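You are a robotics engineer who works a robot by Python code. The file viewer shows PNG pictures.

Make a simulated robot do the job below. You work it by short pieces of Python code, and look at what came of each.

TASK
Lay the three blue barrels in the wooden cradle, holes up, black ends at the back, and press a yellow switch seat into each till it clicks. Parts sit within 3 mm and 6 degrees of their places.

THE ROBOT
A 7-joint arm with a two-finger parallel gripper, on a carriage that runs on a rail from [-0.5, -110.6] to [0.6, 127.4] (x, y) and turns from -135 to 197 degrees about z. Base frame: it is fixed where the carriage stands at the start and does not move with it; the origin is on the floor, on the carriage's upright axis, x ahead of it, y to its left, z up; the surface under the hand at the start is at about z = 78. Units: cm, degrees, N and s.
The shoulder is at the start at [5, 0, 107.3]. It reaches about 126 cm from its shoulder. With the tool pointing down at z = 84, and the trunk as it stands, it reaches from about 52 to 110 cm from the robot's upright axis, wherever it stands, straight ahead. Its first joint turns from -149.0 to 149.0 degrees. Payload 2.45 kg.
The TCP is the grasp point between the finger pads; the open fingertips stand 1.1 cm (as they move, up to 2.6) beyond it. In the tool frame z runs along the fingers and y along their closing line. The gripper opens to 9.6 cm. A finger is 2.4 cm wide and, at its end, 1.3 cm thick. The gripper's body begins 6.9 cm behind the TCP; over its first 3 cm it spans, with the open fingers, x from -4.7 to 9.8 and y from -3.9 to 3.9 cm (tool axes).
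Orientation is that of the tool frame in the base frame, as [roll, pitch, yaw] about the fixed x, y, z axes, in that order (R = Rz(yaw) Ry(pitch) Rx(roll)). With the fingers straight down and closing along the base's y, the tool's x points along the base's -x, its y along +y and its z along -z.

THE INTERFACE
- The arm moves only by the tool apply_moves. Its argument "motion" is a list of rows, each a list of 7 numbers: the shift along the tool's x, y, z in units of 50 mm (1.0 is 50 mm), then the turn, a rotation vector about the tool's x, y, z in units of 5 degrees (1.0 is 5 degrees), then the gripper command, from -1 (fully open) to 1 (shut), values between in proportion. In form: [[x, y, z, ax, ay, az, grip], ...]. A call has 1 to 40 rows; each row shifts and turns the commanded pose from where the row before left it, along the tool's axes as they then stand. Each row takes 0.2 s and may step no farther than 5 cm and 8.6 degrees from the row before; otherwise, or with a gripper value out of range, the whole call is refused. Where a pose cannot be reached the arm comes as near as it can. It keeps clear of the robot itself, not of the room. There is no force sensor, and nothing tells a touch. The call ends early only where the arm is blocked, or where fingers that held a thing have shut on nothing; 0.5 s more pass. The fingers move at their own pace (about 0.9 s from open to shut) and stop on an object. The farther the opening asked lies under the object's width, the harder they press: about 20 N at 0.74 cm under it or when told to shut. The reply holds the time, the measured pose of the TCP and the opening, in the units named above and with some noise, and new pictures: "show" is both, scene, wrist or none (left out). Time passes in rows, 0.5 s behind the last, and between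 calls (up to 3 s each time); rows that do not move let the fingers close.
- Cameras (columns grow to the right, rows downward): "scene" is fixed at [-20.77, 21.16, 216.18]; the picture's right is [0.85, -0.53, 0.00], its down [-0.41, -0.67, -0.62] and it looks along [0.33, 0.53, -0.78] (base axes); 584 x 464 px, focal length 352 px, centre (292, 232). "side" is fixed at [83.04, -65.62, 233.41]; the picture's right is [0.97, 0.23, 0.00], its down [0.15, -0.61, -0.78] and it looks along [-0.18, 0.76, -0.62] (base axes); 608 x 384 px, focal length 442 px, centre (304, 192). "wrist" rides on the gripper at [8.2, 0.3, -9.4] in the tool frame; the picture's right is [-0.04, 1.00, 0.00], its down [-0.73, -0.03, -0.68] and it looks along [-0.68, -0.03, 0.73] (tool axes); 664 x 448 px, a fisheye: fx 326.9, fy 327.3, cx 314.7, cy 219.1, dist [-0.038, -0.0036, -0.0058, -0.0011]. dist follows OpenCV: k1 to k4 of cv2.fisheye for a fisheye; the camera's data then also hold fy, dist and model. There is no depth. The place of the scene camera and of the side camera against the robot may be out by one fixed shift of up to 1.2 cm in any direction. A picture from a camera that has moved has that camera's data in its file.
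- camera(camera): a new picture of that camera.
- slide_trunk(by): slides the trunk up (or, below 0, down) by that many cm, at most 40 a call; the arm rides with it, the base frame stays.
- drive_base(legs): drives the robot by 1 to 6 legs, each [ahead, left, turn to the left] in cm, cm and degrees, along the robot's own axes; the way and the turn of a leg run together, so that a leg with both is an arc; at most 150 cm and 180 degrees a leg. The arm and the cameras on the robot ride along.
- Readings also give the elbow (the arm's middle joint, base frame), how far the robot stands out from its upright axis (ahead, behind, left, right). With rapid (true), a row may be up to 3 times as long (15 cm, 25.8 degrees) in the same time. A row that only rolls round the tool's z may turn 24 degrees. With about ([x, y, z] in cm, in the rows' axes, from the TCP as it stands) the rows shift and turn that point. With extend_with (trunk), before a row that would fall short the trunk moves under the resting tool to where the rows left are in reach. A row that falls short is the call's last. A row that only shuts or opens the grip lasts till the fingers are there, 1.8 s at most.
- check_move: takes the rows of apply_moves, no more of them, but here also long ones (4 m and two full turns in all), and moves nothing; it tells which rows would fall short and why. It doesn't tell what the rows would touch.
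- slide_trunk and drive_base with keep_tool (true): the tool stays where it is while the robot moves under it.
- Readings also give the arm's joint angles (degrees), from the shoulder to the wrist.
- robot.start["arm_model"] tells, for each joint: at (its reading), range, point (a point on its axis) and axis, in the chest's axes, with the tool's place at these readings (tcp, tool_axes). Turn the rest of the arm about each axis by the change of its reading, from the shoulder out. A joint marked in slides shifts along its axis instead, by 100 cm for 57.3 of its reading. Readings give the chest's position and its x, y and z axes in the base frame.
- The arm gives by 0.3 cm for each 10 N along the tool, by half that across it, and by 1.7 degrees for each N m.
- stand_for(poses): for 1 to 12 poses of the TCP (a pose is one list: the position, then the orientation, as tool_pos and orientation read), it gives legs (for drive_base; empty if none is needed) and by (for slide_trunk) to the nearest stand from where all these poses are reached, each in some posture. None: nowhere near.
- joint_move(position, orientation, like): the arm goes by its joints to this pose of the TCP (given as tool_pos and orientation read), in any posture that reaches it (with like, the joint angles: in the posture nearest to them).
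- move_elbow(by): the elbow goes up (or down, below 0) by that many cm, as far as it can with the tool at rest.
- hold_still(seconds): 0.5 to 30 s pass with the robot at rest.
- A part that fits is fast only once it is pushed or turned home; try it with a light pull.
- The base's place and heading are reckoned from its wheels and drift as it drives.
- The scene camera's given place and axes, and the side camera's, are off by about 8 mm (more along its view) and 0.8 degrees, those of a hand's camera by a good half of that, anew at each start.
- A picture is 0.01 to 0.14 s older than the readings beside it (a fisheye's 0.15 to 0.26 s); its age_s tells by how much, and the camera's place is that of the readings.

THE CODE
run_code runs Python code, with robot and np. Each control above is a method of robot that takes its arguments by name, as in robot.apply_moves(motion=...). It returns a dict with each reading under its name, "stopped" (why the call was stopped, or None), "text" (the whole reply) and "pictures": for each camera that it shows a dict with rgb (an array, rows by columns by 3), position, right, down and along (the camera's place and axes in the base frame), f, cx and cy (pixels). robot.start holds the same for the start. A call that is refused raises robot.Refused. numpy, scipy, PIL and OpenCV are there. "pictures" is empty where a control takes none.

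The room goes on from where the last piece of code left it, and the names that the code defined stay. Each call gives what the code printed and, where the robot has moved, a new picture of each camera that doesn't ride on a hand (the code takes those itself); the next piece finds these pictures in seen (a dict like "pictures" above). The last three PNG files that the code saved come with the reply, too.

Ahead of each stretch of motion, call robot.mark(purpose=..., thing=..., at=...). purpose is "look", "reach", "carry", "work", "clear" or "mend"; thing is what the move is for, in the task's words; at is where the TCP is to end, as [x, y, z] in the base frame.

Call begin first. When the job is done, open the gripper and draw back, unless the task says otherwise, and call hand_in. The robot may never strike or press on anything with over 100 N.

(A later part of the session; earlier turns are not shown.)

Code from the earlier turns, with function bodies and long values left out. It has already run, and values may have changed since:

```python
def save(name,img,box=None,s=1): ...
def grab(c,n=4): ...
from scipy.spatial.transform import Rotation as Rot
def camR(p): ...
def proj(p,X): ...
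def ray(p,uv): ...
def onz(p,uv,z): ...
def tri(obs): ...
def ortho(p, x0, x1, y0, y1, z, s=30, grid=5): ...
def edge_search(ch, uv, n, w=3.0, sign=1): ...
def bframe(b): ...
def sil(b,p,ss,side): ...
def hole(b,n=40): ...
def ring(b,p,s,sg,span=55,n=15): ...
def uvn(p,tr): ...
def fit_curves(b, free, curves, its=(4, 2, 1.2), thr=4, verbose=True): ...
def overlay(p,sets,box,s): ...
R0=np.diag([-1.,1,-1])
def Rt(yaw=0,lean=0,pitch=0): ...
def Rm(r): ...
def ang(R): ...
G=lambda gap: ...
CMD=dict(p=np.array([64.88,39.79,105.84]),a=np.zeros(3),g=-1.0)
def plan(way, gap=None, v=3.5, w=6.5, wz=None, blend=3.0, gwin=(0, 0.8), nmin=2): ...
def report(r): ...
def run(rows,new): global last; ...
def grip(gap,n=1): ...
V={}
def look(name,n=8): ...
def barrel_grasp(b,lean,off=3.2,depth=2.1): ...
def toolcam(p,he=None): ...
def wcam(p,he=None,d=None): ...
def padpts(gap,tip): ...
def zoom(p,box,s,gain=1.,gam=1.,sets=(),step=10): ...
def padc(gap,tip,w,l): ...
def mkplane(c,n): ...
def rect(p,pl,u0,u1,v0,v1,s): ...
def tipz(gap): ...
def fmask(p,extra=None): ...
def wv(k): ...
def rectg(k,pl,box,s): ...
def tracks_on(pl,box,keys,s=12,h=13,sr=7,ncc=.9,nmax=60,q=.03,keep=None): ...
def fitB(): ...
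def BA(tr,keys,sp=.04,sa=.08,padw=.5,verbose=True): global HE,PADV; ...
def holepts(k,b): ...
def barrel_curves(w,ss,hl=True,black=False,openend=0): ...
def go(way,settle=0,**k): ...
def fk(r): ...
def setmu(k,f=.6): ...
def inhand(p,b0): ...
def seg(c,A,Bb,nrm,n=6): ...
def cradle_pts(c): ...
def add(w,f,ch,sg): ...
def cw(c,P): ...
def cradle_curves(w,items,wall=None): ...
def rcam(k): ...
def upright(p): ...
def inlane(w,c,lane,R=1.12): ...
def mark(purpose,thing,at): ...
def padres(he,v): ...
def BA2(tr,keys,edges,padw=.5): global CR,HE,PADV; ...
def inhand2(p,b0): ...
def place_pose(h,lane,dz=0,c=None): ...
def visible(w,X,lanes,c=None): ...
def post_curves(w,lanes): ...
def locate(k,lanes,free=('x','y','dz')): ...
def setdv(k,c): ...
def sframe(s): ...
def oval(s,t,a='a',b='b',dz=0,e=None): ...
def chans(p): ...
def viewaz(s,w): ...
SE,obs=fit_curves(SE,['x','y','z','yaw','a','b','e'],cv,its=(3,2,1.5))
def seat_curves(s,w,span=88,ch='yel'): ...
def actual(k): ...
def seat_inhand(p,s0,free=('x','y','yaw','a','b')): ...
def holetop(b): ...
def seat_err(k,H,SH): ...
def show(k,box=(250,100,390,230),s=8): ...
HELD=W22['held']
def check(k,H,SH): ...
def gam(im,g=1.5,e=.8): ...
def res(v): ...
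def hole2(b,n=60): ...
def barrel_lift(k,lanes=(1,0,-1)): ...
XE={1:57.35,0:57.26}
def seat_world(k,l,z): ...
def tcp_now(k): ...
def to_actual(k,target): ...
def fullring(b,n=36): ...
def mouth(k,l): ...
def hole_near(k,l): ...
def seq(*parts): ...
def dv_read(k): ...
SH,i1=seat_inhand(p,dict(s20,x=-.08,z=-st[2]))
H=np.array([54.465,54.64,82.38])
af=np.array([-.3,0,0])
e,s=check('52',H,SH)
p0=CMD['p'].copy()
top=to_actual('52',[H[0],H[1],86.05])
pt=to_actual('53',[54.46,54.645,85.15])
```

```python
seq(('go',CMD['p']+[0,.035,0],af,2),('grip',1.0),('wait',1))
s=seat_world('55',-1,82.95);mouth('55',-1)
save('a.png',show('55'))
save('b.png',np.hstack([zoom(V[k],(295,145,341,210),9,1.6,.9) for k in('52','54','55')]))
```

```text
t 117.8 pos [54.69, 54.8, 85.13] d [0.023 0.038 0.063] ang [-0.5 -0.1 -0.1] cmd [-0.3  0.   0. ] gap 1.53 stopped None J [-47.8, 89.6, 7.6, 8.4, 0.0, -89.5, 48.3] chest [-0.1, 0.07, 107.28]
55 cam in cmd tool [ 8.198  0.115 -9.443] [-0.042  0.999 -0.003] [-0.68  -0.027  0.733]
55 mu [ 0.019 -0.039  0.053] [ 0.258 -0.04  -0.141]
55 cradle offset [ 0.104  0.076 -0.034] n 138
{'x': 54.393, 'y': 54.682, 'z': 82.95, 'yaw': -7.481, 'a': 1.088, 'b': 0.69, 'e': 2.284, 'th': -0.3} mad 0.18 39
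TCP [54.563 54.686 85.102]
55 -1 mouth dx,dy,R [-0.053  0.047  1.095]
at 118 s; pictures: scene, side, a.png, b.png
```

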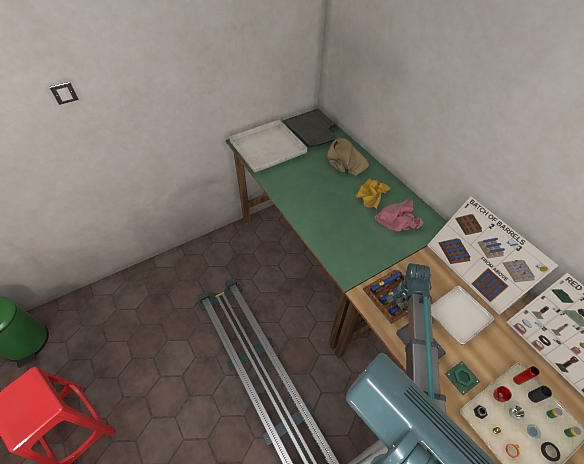

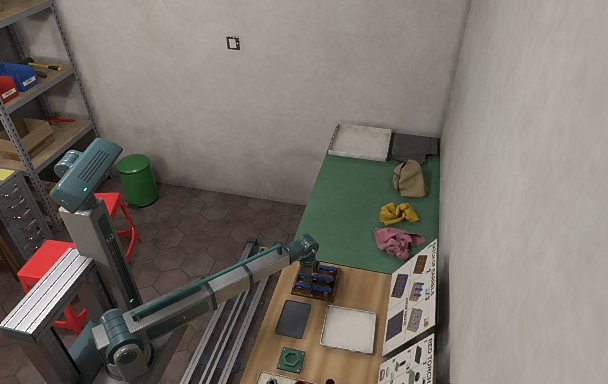

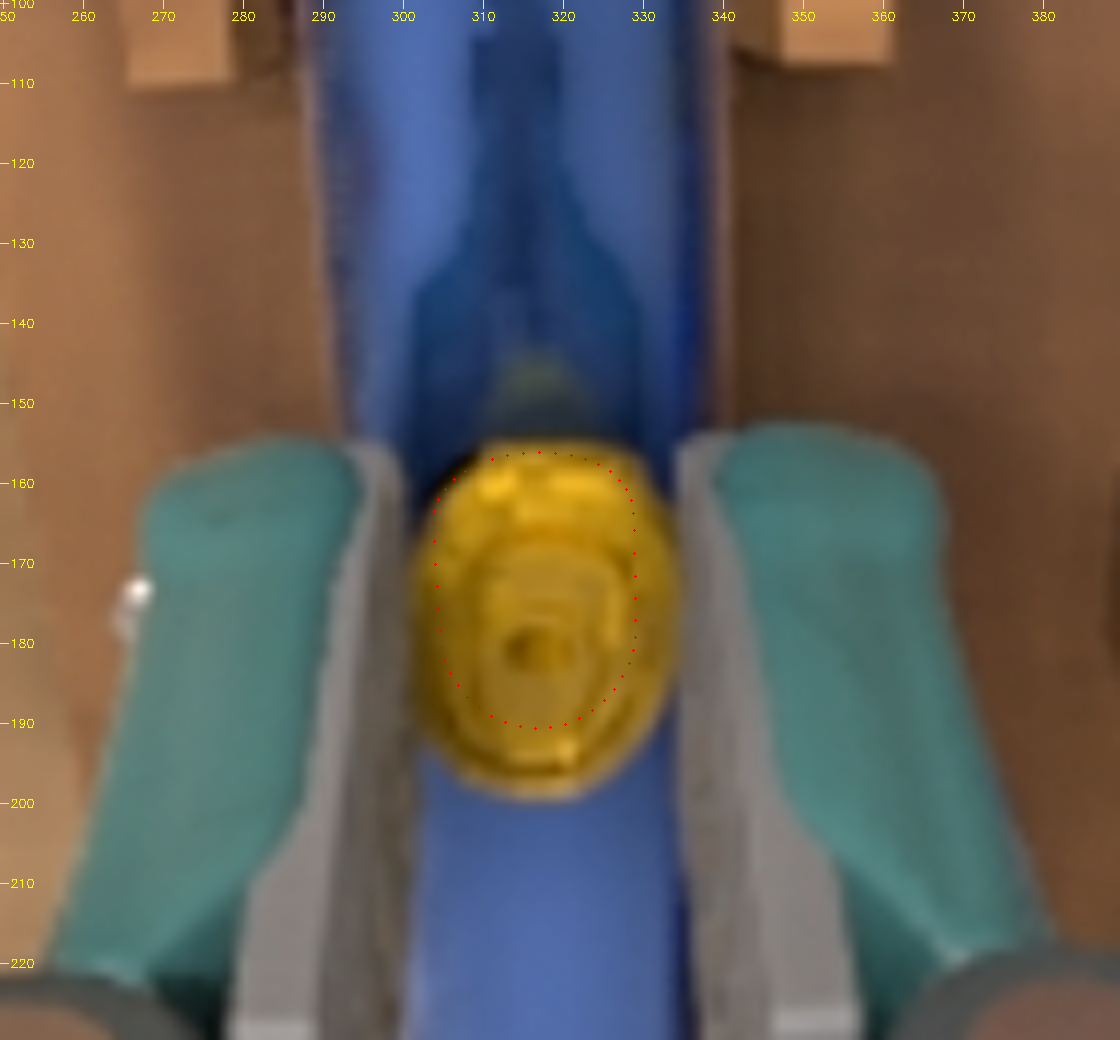

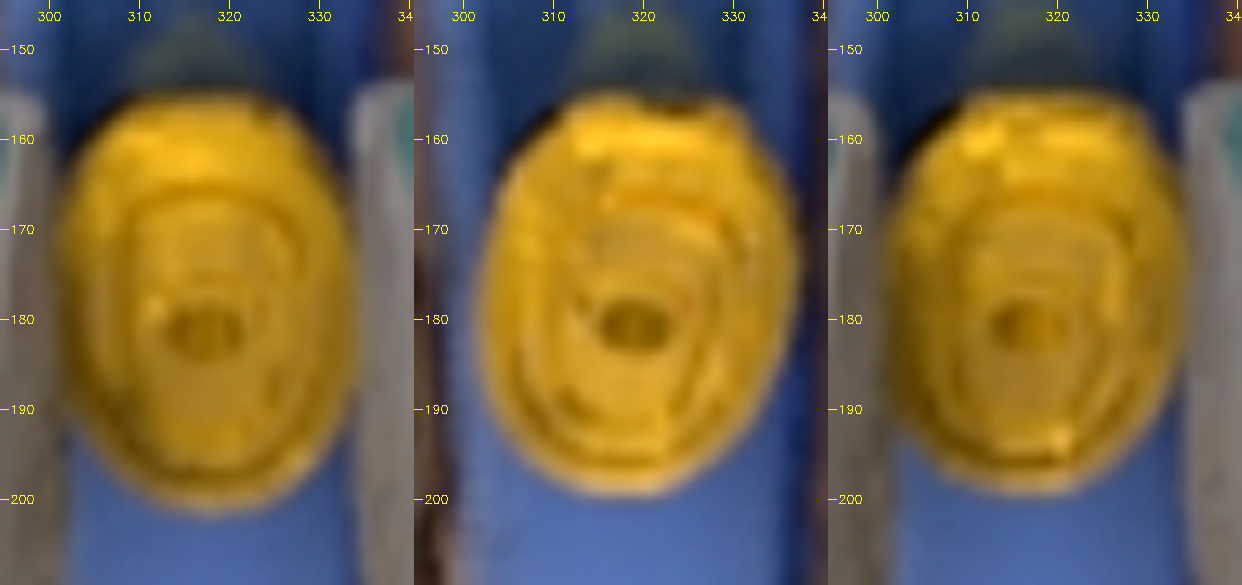

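```python
SH=dict(SE,x=-.13,y=-.005,z=-2.17,yaw=-6,pitch=5.3,roll=0,a=1.125,b=.71)
def hand_for(SH,c,yaw=-.4):
    cs,Rs=sframe(SH);Ru=Rot.from_euler('z',yaw,degrees=True).as_matrix()@Rs.T;return np.array(c)-Ru@cs,ang(Ru@R0)
pa,af=hand_for(SH,[54.47,54.645,82.95+.55]);pt=to_actual('55',pa);print(pt,af)
mark('mend','square the yellow switch seat in the right barrel\'s hole',pt-[0,0,.55])
go([(CMD['p']+[0,0,.4],CMD['a']),(pt,af)],v=.3,w=3,blend=.1,settle=3)
p=look('56',24);p['held']=HELD;w,c=locate('56',(-1,0,1));setdv('56',c);print(actual('56')[0])
hn=hole_near('56',-1);mouth('56',-1)
save('a.png',show('56'))
save('b.png',np.hstack([zoom(V[k],(295,145,341,210),9,1.6,.9) for k in('41','51','56')]))
```

```text
[54.502 54.74  85.638] [ 5.626  0.556 -5.271]
t 119.7 pos [54.49, 54.69, 85.82] d [-0.012 -0.05   0.182] ang [ 5.6  0.6 -5.3] cmd [ 5.626  0.556 -5.271] gap 1.53 stopped None J [-49.1, 90.0, 7.2, 8.0, -4.2, -86.4, 43.7] chest [-0.1, 0.07, 107.28]
56 cam in cmd tool [ 8.291  0.114 -9.475] [-0.041  0.999  0.   ] [-0.68  -0.028  0.733]
56 mu [-0.003 -0.057  0.113] [ 0.101 -0.057 -0.042]
56 cradle offset [ 0.097  0.107 -0.066] n 131
[54.406 54.633 85.705]
hole [54.453 54.633 82.41 ] n 47
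56 -1 mouth dx,dy,R [-0.062  0.028  1.088]
at 120 s; pictures: scene, side, a.png, b.png
```

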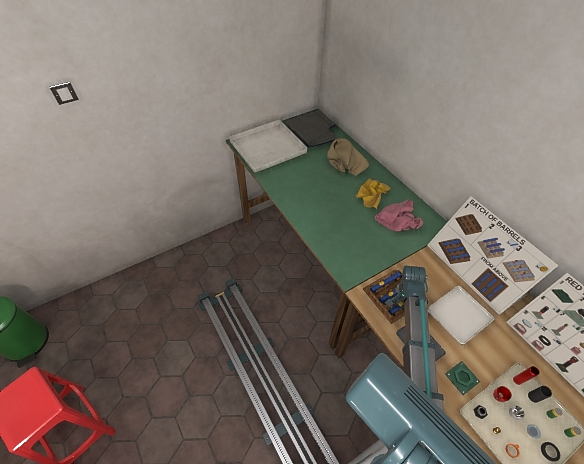

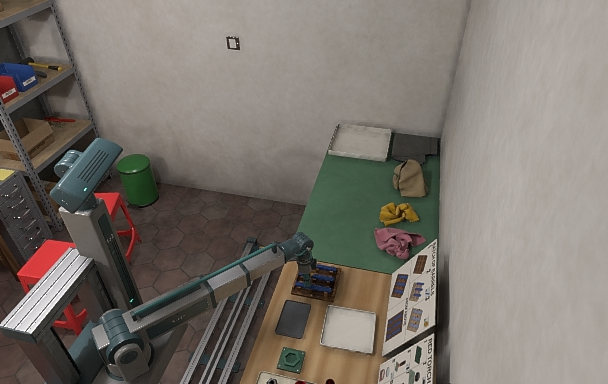

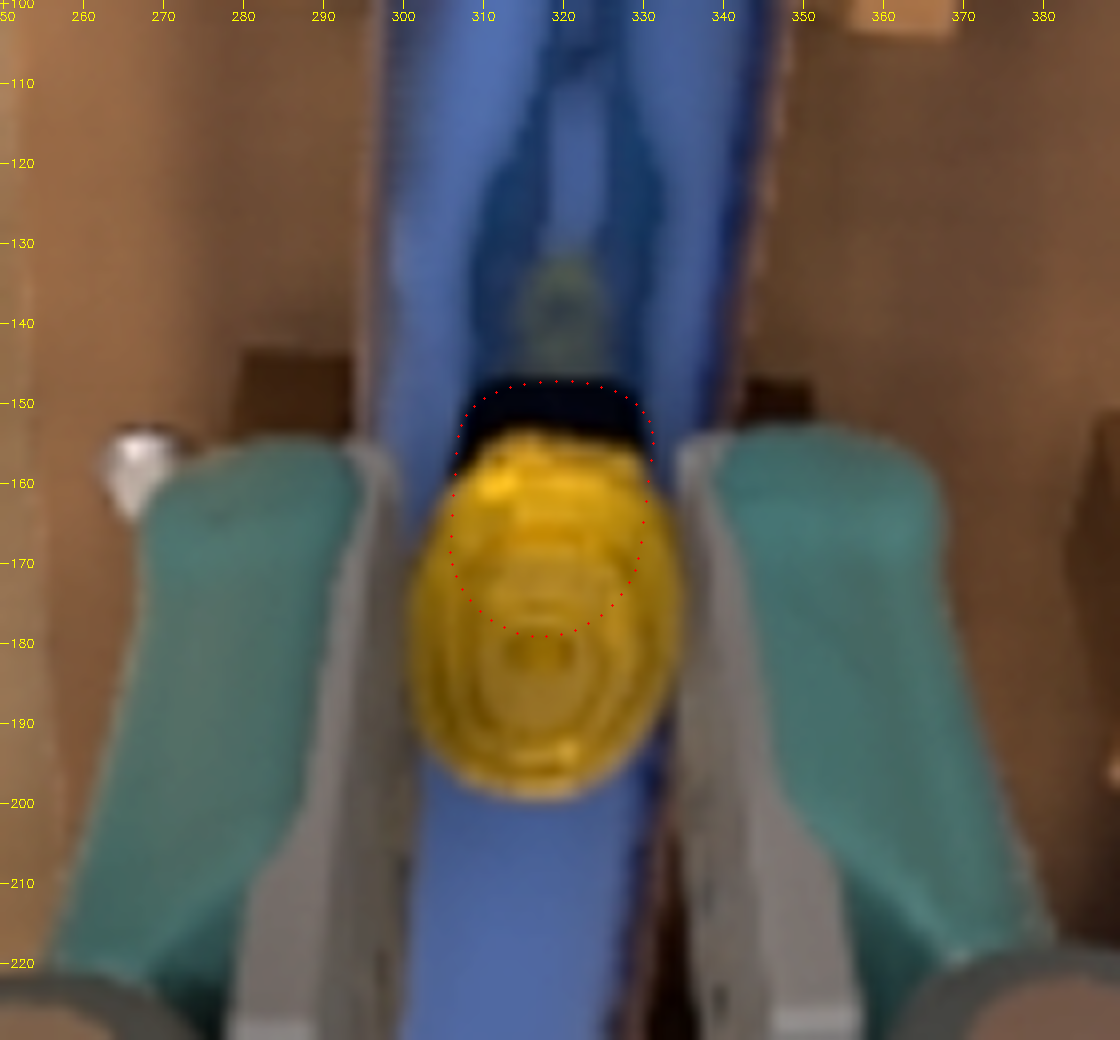

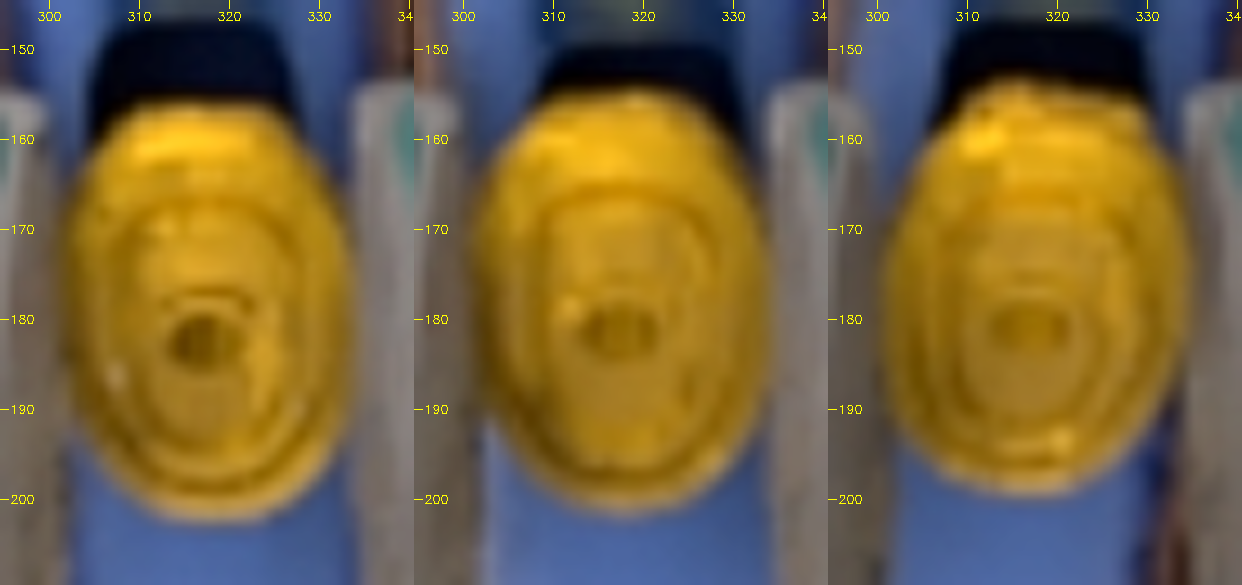

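```python
SH['yaw']=-7.8
q=upright(V['56']);d=ray(q,np.array([317.2,180.8]));Xd=q['position']+d*(-2.17-q['position'][2])/d[2]
d0=ray(q,np.array([317.3,181.1]));X0=q['position']+d0*(-2.168-q['position'][2])/d0[2]
SH['x']=-.072+Xd[0]-X0[0];SH['y']=-.007+Xd[1]-X0[1];print(SH)
def seat_err2(k,H,SH):
    p,R=actual(k);cs,Rs=sframe(SH);c=p+(R@R0)@(cs-.45*Rs[:,2]);e=c-(H+[0,0,-.25]);print(k,'seat minus home',e,'seat angles',ang(R@R0@Rs@R0));return e
H=np.array([54.46,54.635,82.38]);seat_err2('56',H,SH)
pa,af=hand_for(SH,H+[0,0,.2+.3]);pt=to_actual('56',pa)
go([(np.r_[pt[:2],CMD['p'][2]-.2],af),(pt,af)],v=.2,w=2,blend=.1,settle=3)
p=look('57');p['held']=HELD;w,c=locate('57',(-1,0,1));setdv('57',c);e=seat_err2('57',H,SH);mouth('57',-1)
save('a.png',show('57'))
```

```text
{'x': np.float64(-0.08641871928482286), 'y': np.float64(-0.010777190292500703), 'z': -2.17, 'yaw': -7.8, 'a': 1.125, 'b': 0.71, 'e': np.float64(2.283613731200698), 'th': -0.3, 'pitch': 5.3, 'roll': 0}
56 seat minus home [ 0.064 -0.016  0.956] seat angles [-2.234 -0.27  -0.05 ]
t 121.6 pos [54.41, 54.85, 84.98] d [-0.03   0.085 -0.002] ang [ 7.4  0.6 -5.5] cmd [ 7.433  0.721 -5.251] gap 1.53 stopped None J [-49.2, 89.4, 7.1, 8.0, -4.1, -85.8, 41.9] chest [-0.11, 0.06, 107.28]
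57 cam in cmd tool [ 8.325  0.163 -9.512] [-0.038  0.999 -0.001] [-0.681 -0.025  0.732]
57 mu [-0.071 -0.003  0.039] [ 0.177 -0.136  0.085]
57 cradle offset [ 0.096  0.06  -0.104] n 132
57 seat minus home [0.007 0.055 0.338] seat angles [-0.315 -0.178 -0.134]
57 -1 mouth dx,dy,R [-0.064  0.018  1.114]
at 122 s; pictures: scene, side, a.png
```

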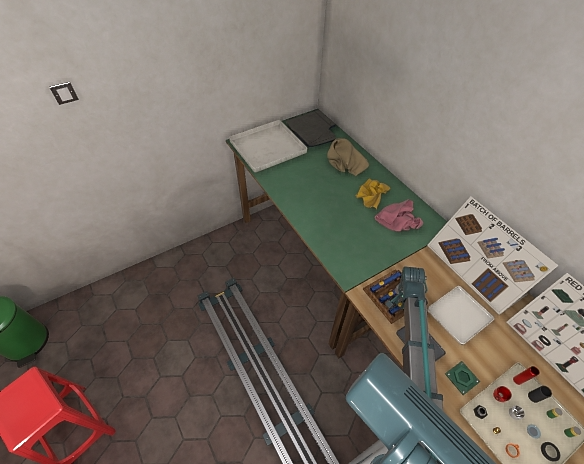

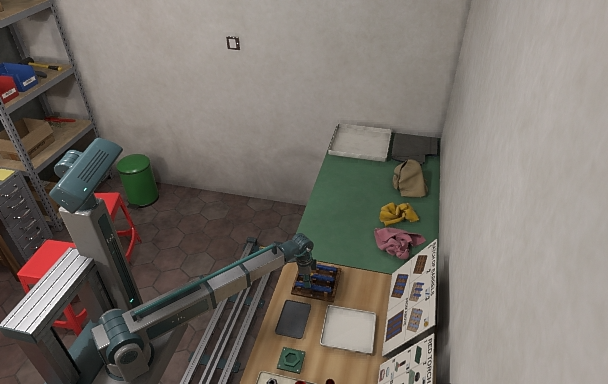

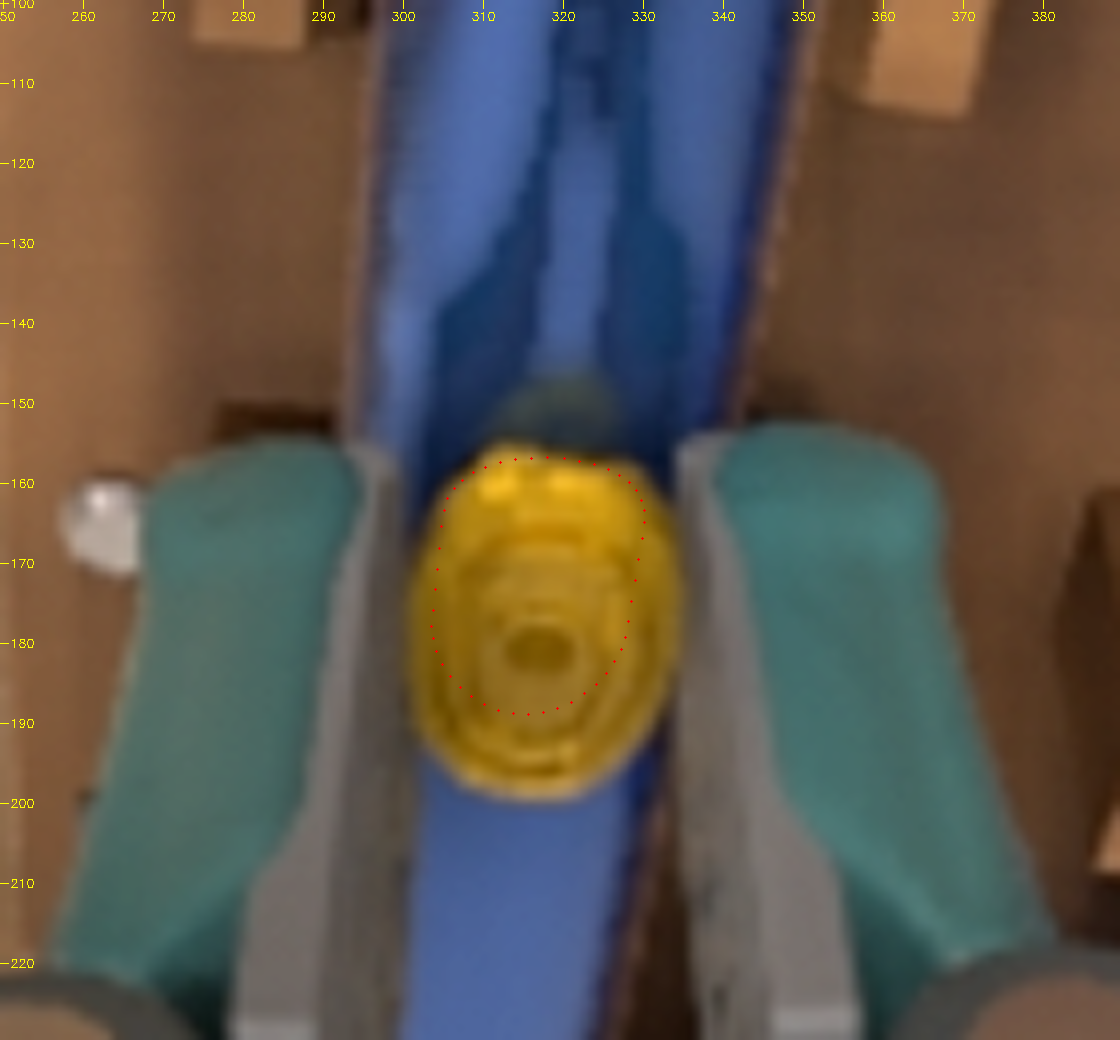

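```python
go([(CMD['p']+[.015,-.055,0],af)],v=.2,settle=2,nmin=1)
p=look('58');p['held']=HELD;w,c=locate('58',(-1,0,1));setdv('58',c);e=seat_err2('58',H,SH);mouth('58',-1)
save('a.png',show('58'))
```

```text
t 122.7 pos [54.3, 54.71, 85.09] d [-0.155  0.     0.108] ang [ 7.4  0.7 -5.4] cmd [ 7.433  0.721 -5.251] gap 1.53 stopped None J [-49.1, 89.5, 7.1, 7.9, -4.1, -85.9, 41.8] chest [-0.1, 0.07, 107.28]
58 cam in cmd tool [ 8.308  0.045 -9.479] [-0.04   0.999  0.001] [-0.679 -0.028  0.734]
58 mu [-0.116 -0.13   0.104] [ 0.064  0.036 -0.   ]
58 cradle offset [ 0.134  0.124 -0.137] n 131
58 seat minus home [-0.024 -0.07   0.37 ] seat angles [-0.4   -0.063  0.036]
58 -1 mouth dx,dy,R [-0.076 -0.007  1.114]
at 123 s; pictures: scene, side, a.png
```

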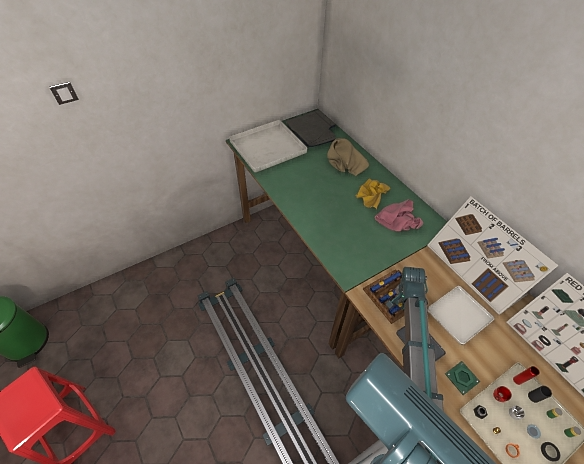

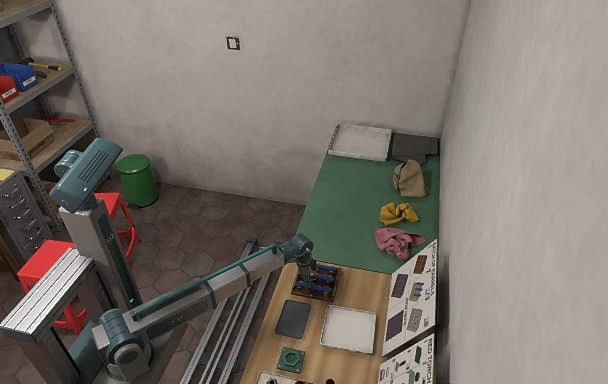

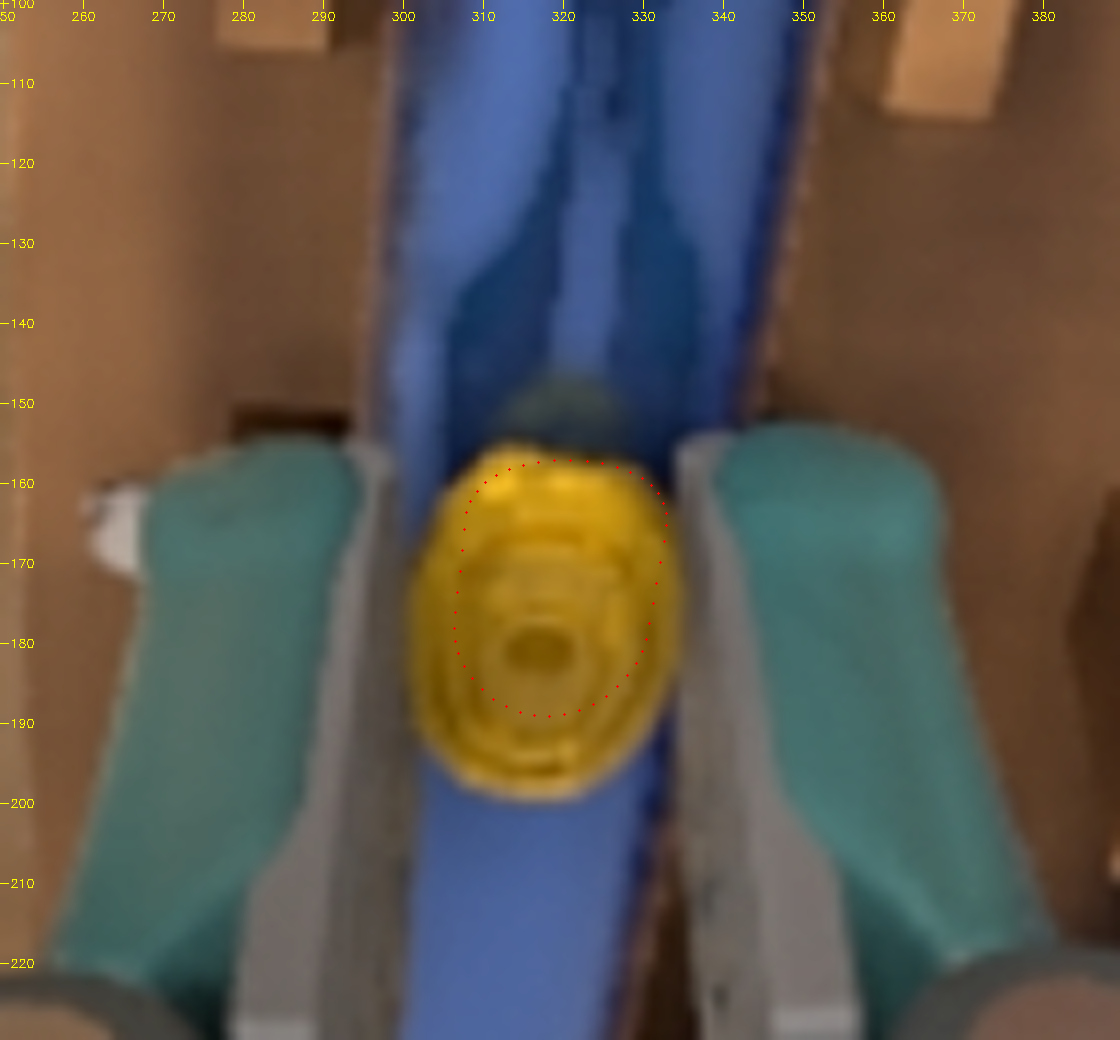

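```python
seq(('grip',G(1.4)),('grip',G(2.1)),('wait',1))
s=seat_world('59',-1,82.95);mouth('59',-1)
save('a.png',show('59'))
```

```text
t 123.9 pos [54.29, 54.74, 85.09] d [-0.165  0.03   0.108] ang [ 7.4  0.7 -5.4] cmd [ 7.433  0.721 -5.251] gap 2.11 stopped None J [-49.1, 89.5, 7.1, 7.9, -4.1, -85.9, 41.9] chest [-0.1, 0.07, 107.28]
59 cam in cmd tool [ 8.315  0.066 -9.48 ] [-0.04   0.999  0.001] [-0.679 -0.028  0.734]
59 mu [-0.123 -0.114  0.104] [ 0.065  0.022 -0.007]
59 cradle offset [ 0.144  0.093 -0.138] n 129
{'x': 54.377, 'y': 54.622, 'z': 82.95, 'yaw': 0.218, 'a': 1.15, 'b': 0.712, 'e': 2.284, 'th': -0.3} mad 0.18 39
TCP [54.311 54.617 85.12 ]
59 -1 mouth dx,dy,R [-0.077  0.037  1.115]
at 124 s; pictures: scene, side, a.png
```

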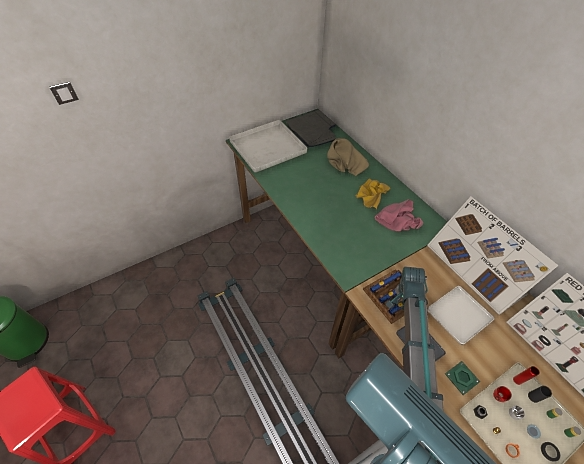

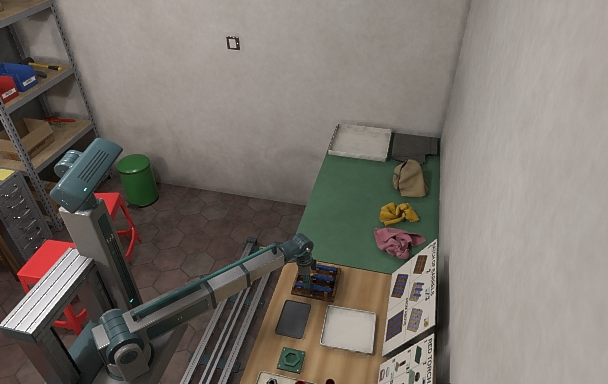

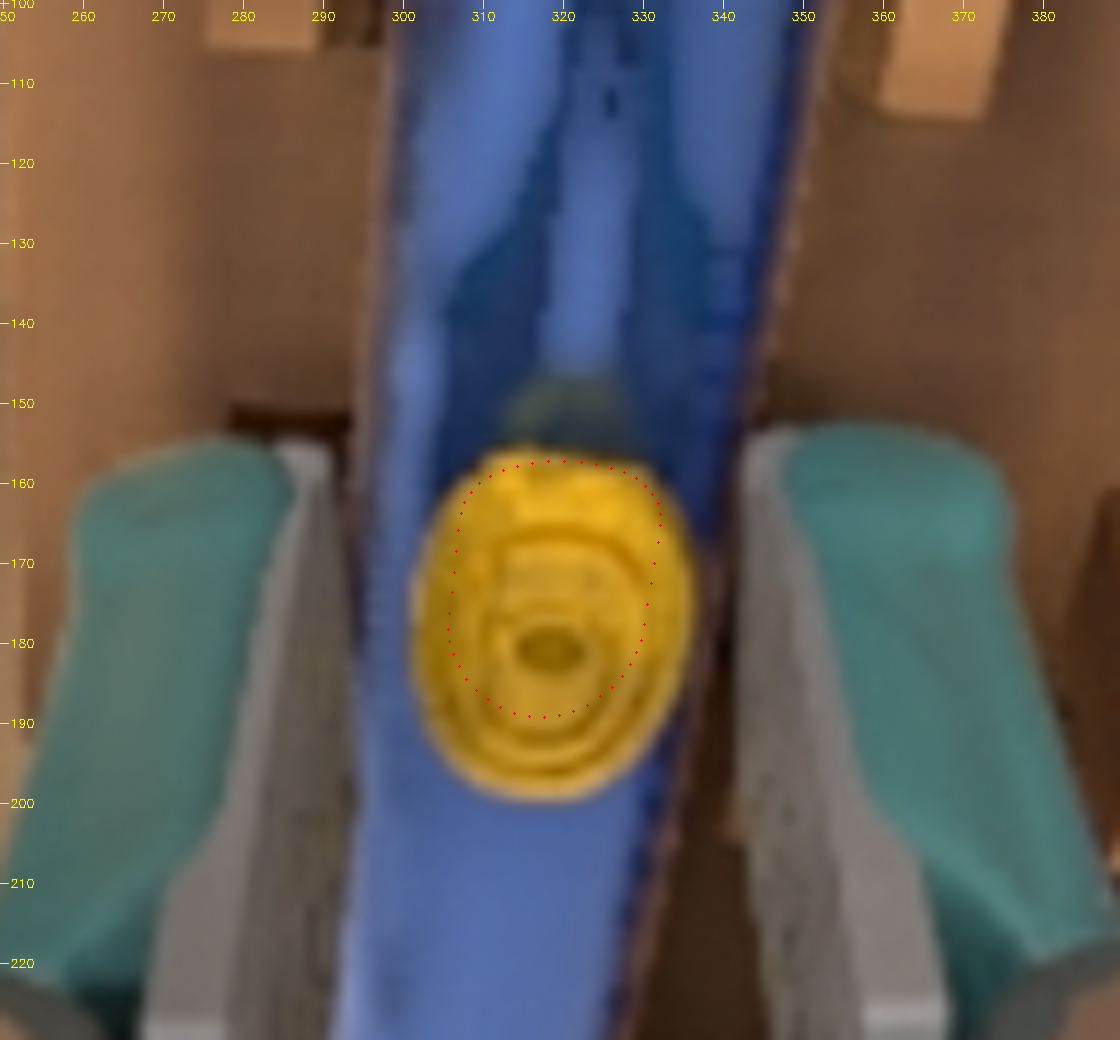

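```python
af=np.array([-.4,0,0]);top=to_actual('59',[54.44,54.63,86.12])
mark('work','press the yellow switch seat into the right barrel with the shut fingertips',np.r_[top[:2],85.15])
go([(top,af)],v=.5,w=4,settle=2)
s=seat_world('60',-1,82.93);mouth('60',-1)
save('a.png',show('60'))
save('b.png',np.hstack([zoom(V[k],(295,135,341,200),9,1.6,.9) for k in('29','43','60')]))
```

```text
t 125.4 pos [54.51, 54.73, 86.05] d [-0.074  0.007  0.068] ang [-0.3  0.2 -0. ] cmd [-0.4  0.   0. ] gap 2.11 stopped None J [-47.9, 90.3, 7.6, 8.4, 0.0, -90.3, 48.1] chest [-0.1, 0.07, 107.28]
60 cam in cmd tool [ 8.255  0.229 -9.418] [-0.038  0.999 -0.001] [-0.678 -0.025  0.735]
60 mu [-0.049  0.019  0.038] [0.149 0.094 0.082]
60 cradle offset [0.091 0.079 0.028] n 125
{'x': 54.351, 'y': 54.618, 'z': 82.93, 'yaw': -2.02, 'a': 1.115, 'b': 0.711, 'e': 2.284, 'th': -0.3} mad 0.1 39
TCP [54.492 54.644 85.954]
60 -1 mouth dx,dy,R [-0.077  0.066  1.098]
at 125 s; pictures: scene, side, a.png, b.png
```

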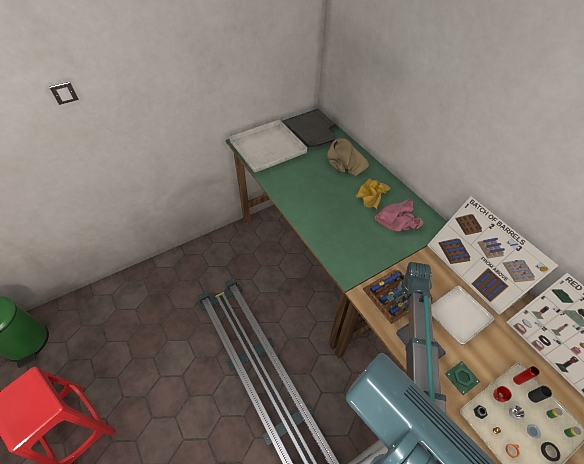

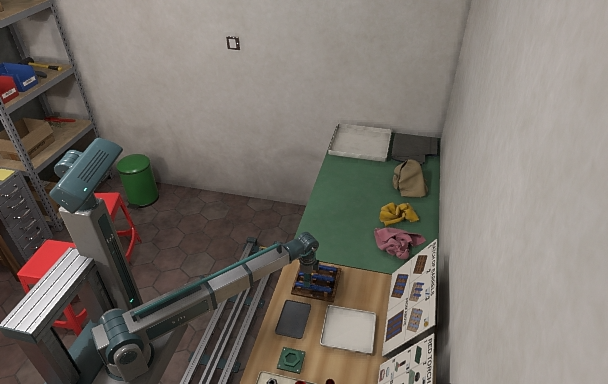

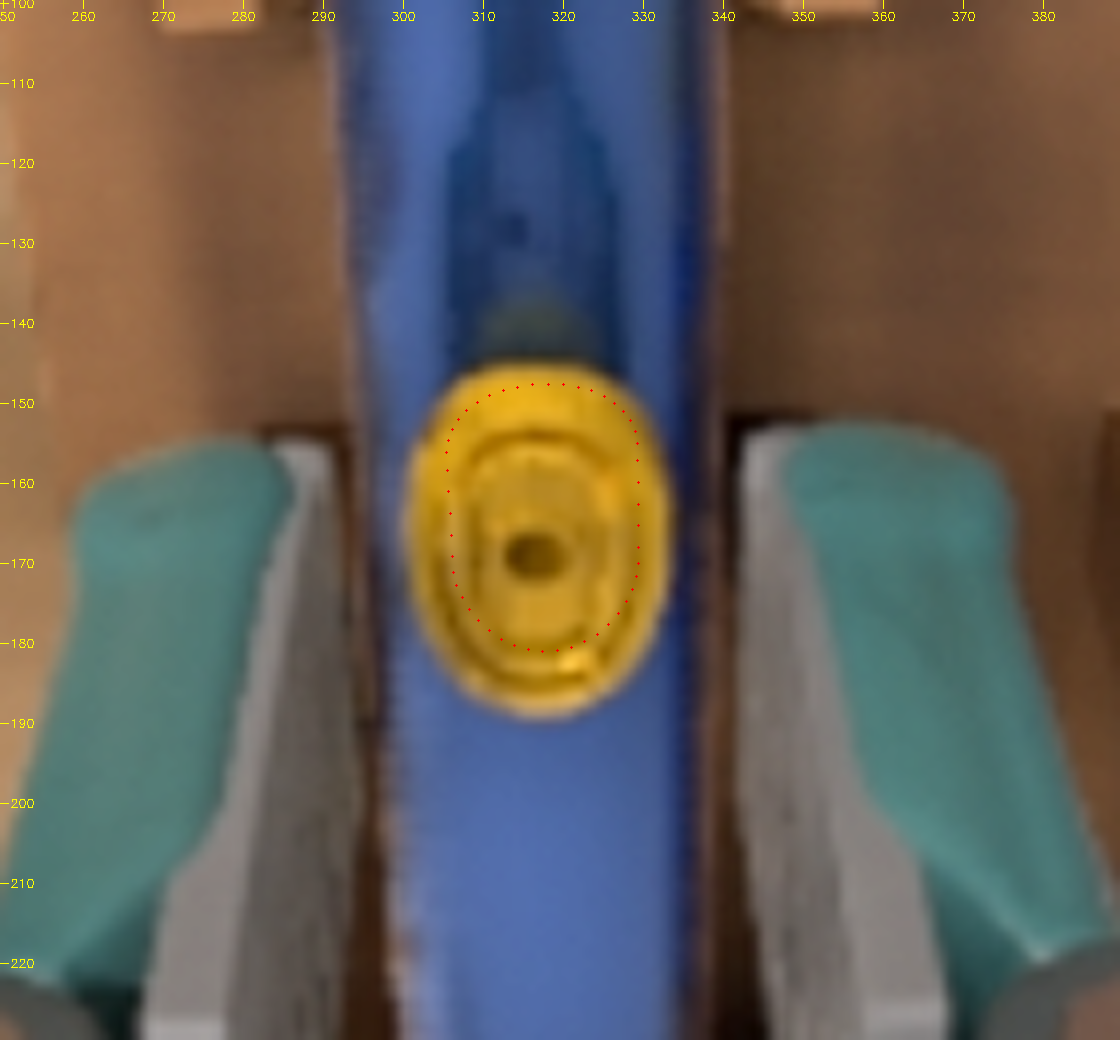

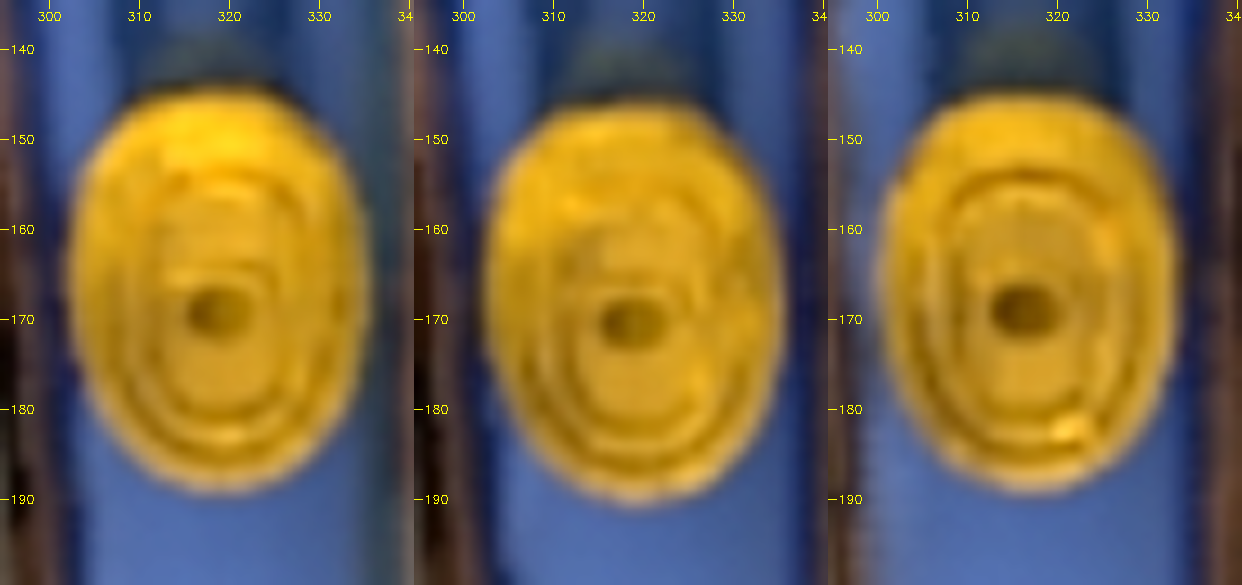

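```python
xy=CMD['p'][:2]+[-.08,0];CMD['g']=1.0
rows,new=plan([(np.r_[xy,85.45],af),(np.r_[xy+[.11,.08],84.8],af),(np.r_[xy+[.16,.13],83.58],af)],v=.3,blend=.2)
run([[0,0,0,0,0,0,1.0]]+rows+[[0,0,0,0,0,0,1.0]]*2,new)
XE[-1]=57.21
def tcp_now(k):
    p=look(k);p['held']=HELD;w,c=locate(k,(-1,0,1));setdv(k,c);print('TCP',actual(k)[0],'give',-c['dz']);barrel_lift(k);return actual(k)[0]
tcp_now('61');mouth('61',-1)
save('a.png',show('61'))
```

```text
t 128.6 pos [54.55, 54.82, 85.1] d [-0.114 -0.033  1.52 ] ang [-0.3 -0.2 -0.3] cmd [-0.4  0.   0. ] gap 0.01 stopped None J [-47.9, 89.4, 7.6, 8.4, 0.0, -89.2, 48.2] chest [-0.04, -0.22, 107.38]
61 cam in cmd tool [  8.374   0.048 -10.88 ] [-0.039  0.999 -0.005] [-0.681 -0.023  0.732]
61 mu [-0.096 -0.058  1.47 ] [ 0.367 -0.179  0.04 ]
61 cradle offset [ 0.218  0.113 -1.55 ] n 140
TCP [54.446 54.74  85.13 ] give 1.5495799649391857
61 open end lift [-0.036  0.14  -0.024]
61 -1 mouth dx,dy,R [-0.065  0.047  1.095]
at 129 s; pictures: scene, side, a.png
```

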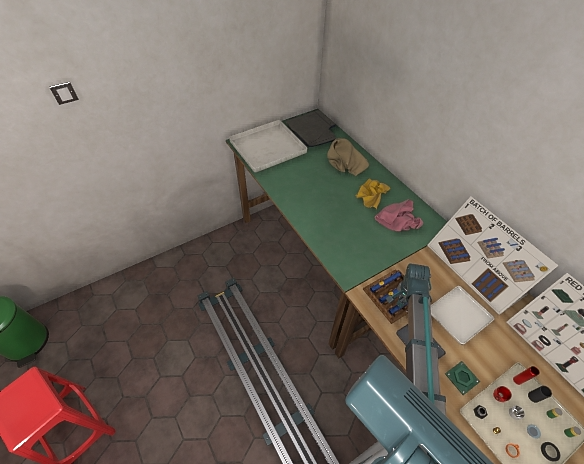

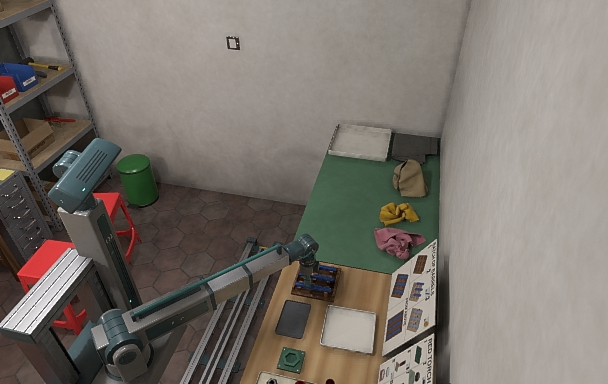

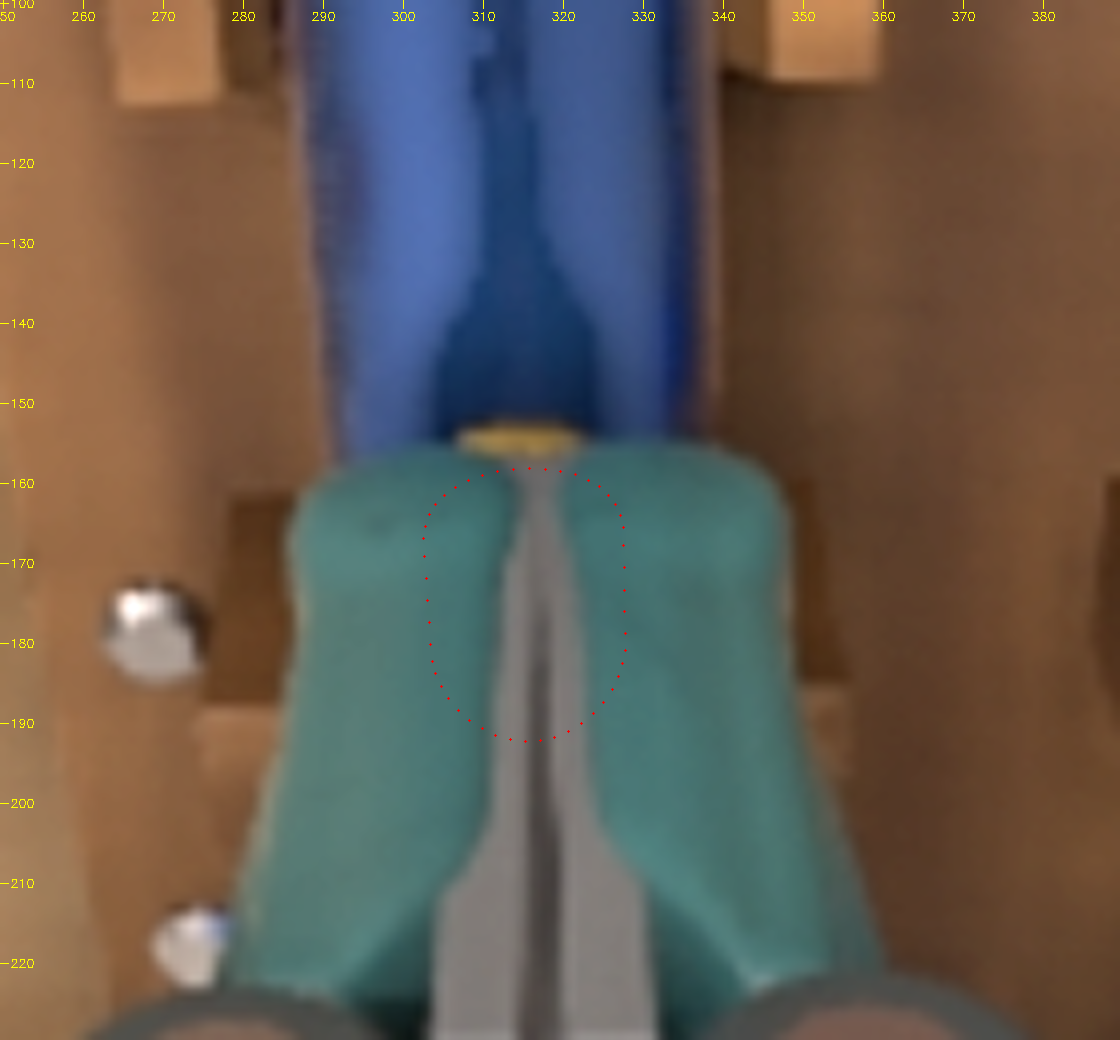

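```python
xy=CMD['p'][:2]+[-.06,-.16]
mark('work','light pull on the yellow switch seat in the right barrel',np.r_[xy,85.25])
seq(('go',np.r_[xy,85.55],af,.8),('wait',1),('grip',G(2.1)),('go',np.r_[xy,84.80],af,.5),('wait',2))
s=seat_world('62',-1,82.57);barrel_lift('62');mouth('62',-1)
save('a.png',show('62'))
```

```text
t 131.7 pos [54.64, 54.82, 84.94] d [0.036 0.127 0.14 ] ang [-0.3  0.   0. ] cmd [-0.4  0.   0. ] gap 2.06 stopped None J [-47.8, 89.4, 7.6, 8.4, 0.0, -89.4, 48.1] chest [-0.04, 0.01, 107.33]
62 cam in cmd tool [ 8.106  0.26  -9.55 ] [-0.04   0.999 -0.001] [-0.677 -0.026  0.735]
62 mu [0.062 0.06  0.129] [ 0.146  0.14  -0.   ]
62 cradle offset [ 0.064  0.05  -0.133] n 138
{'x': 54.441, 'y': 54.615, 'z': 82.57, 'yaw': -0.412, 'a': 1.124, 'b': 0.715, 'e': 2.284, 'th': -0.3} mad 0.19 39
TCP [54.539 54.643 84.933]
62 open end lift [-0.01   0.158 -0.034]
62 -1 mouth dx,dy,R [-0.069  0.027  1.1  ]
at 132 s; pictures: scene, side, a.png
```

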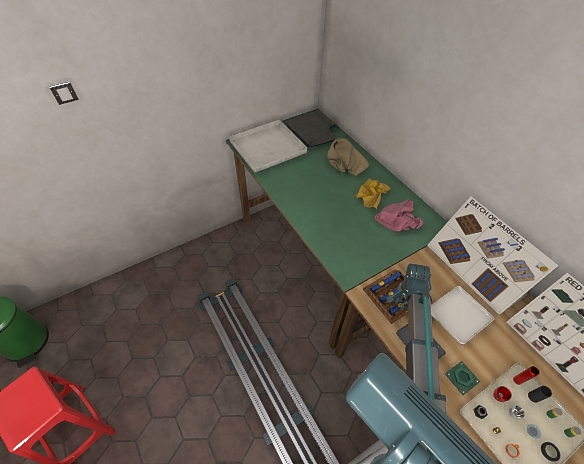

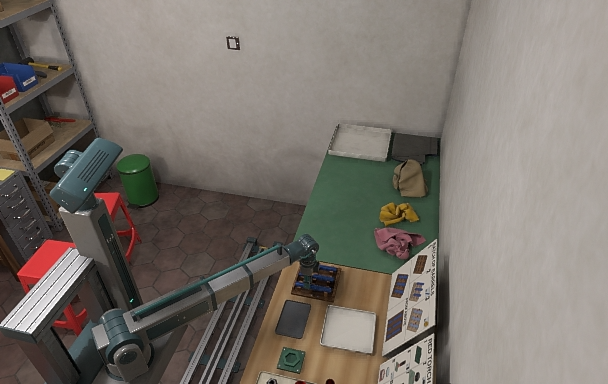

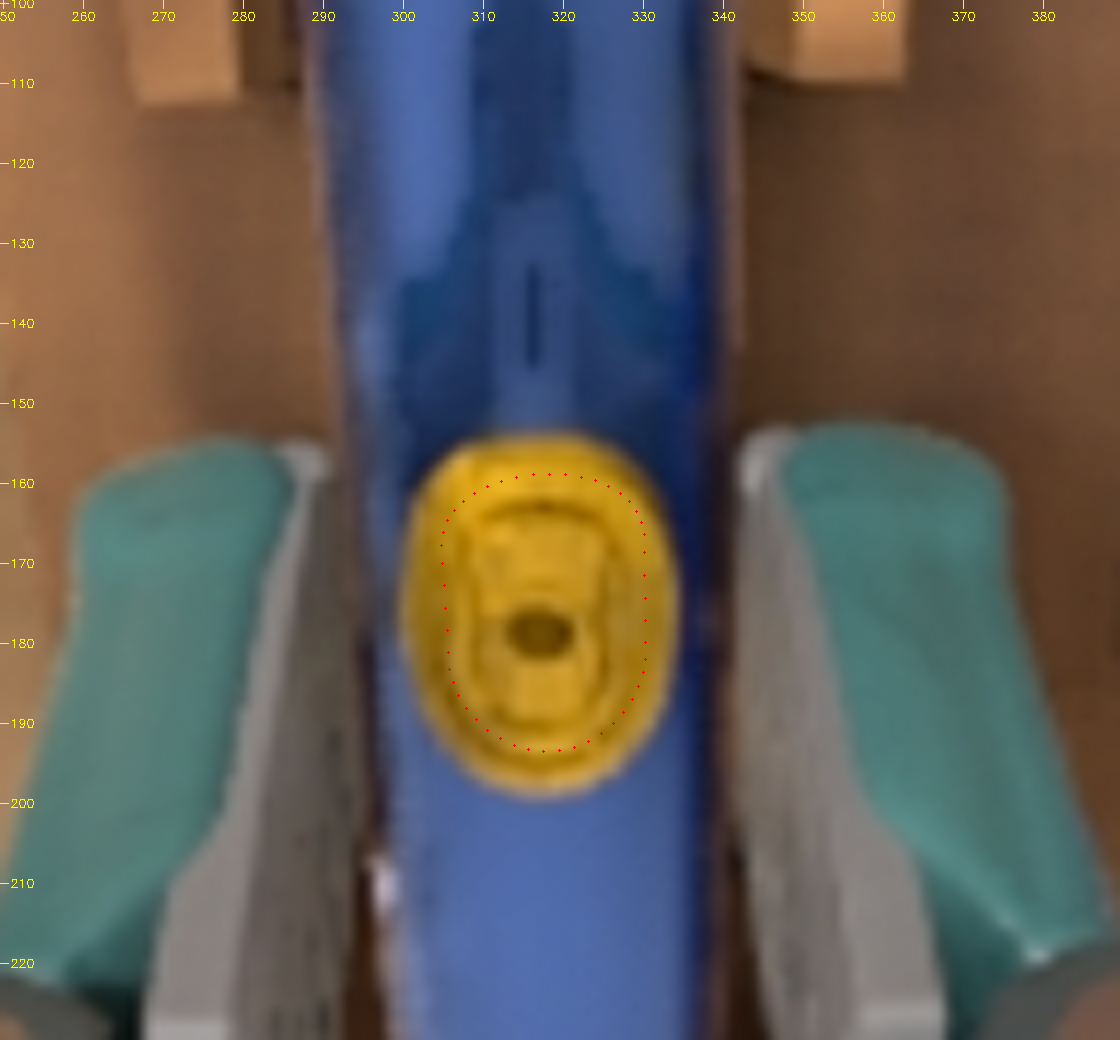

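```python
p0=CMD['p'].copy()
seq(('grip',1.0),('go',p0+[0,0,.48],af,.3),('wait',2))
tcp_now('63')
save('b.png',np.hstack([zoom(V[k],(250,30,390,330),4,1.5,step=50) for k in('62','63')]))
```

```text
t 133.7 pos [54.52, 54.67, 85.37] d [-0.084 -0.023  0.09 ] ang [-0.4 -0.   0. ] cmd [-0.4  0.   0. ] gap 1.44 stopped None J [-47.9, 89.8, 7.6, 8.4, 0.0, -89.8, 48.2] chest [-0.04, 0.01, 107.33]
63 cam in cmd tool [ 8.215  0.119 -9.42 ] [-0.039  0.999  0.001] [-0.677 -0.027  0.736]
63 mu [-0.046 -0.011  0.081] [0.04  0.192 0.023]
63 cradle offset [ 0.14   0.036 -0.091] n 134
TCP [54.463 54.657 85.371] give 0.09100964043113477
63 open end lift [-0.012  0.144  0.277]
at 134 s; pictures: scene, side, b.png
```

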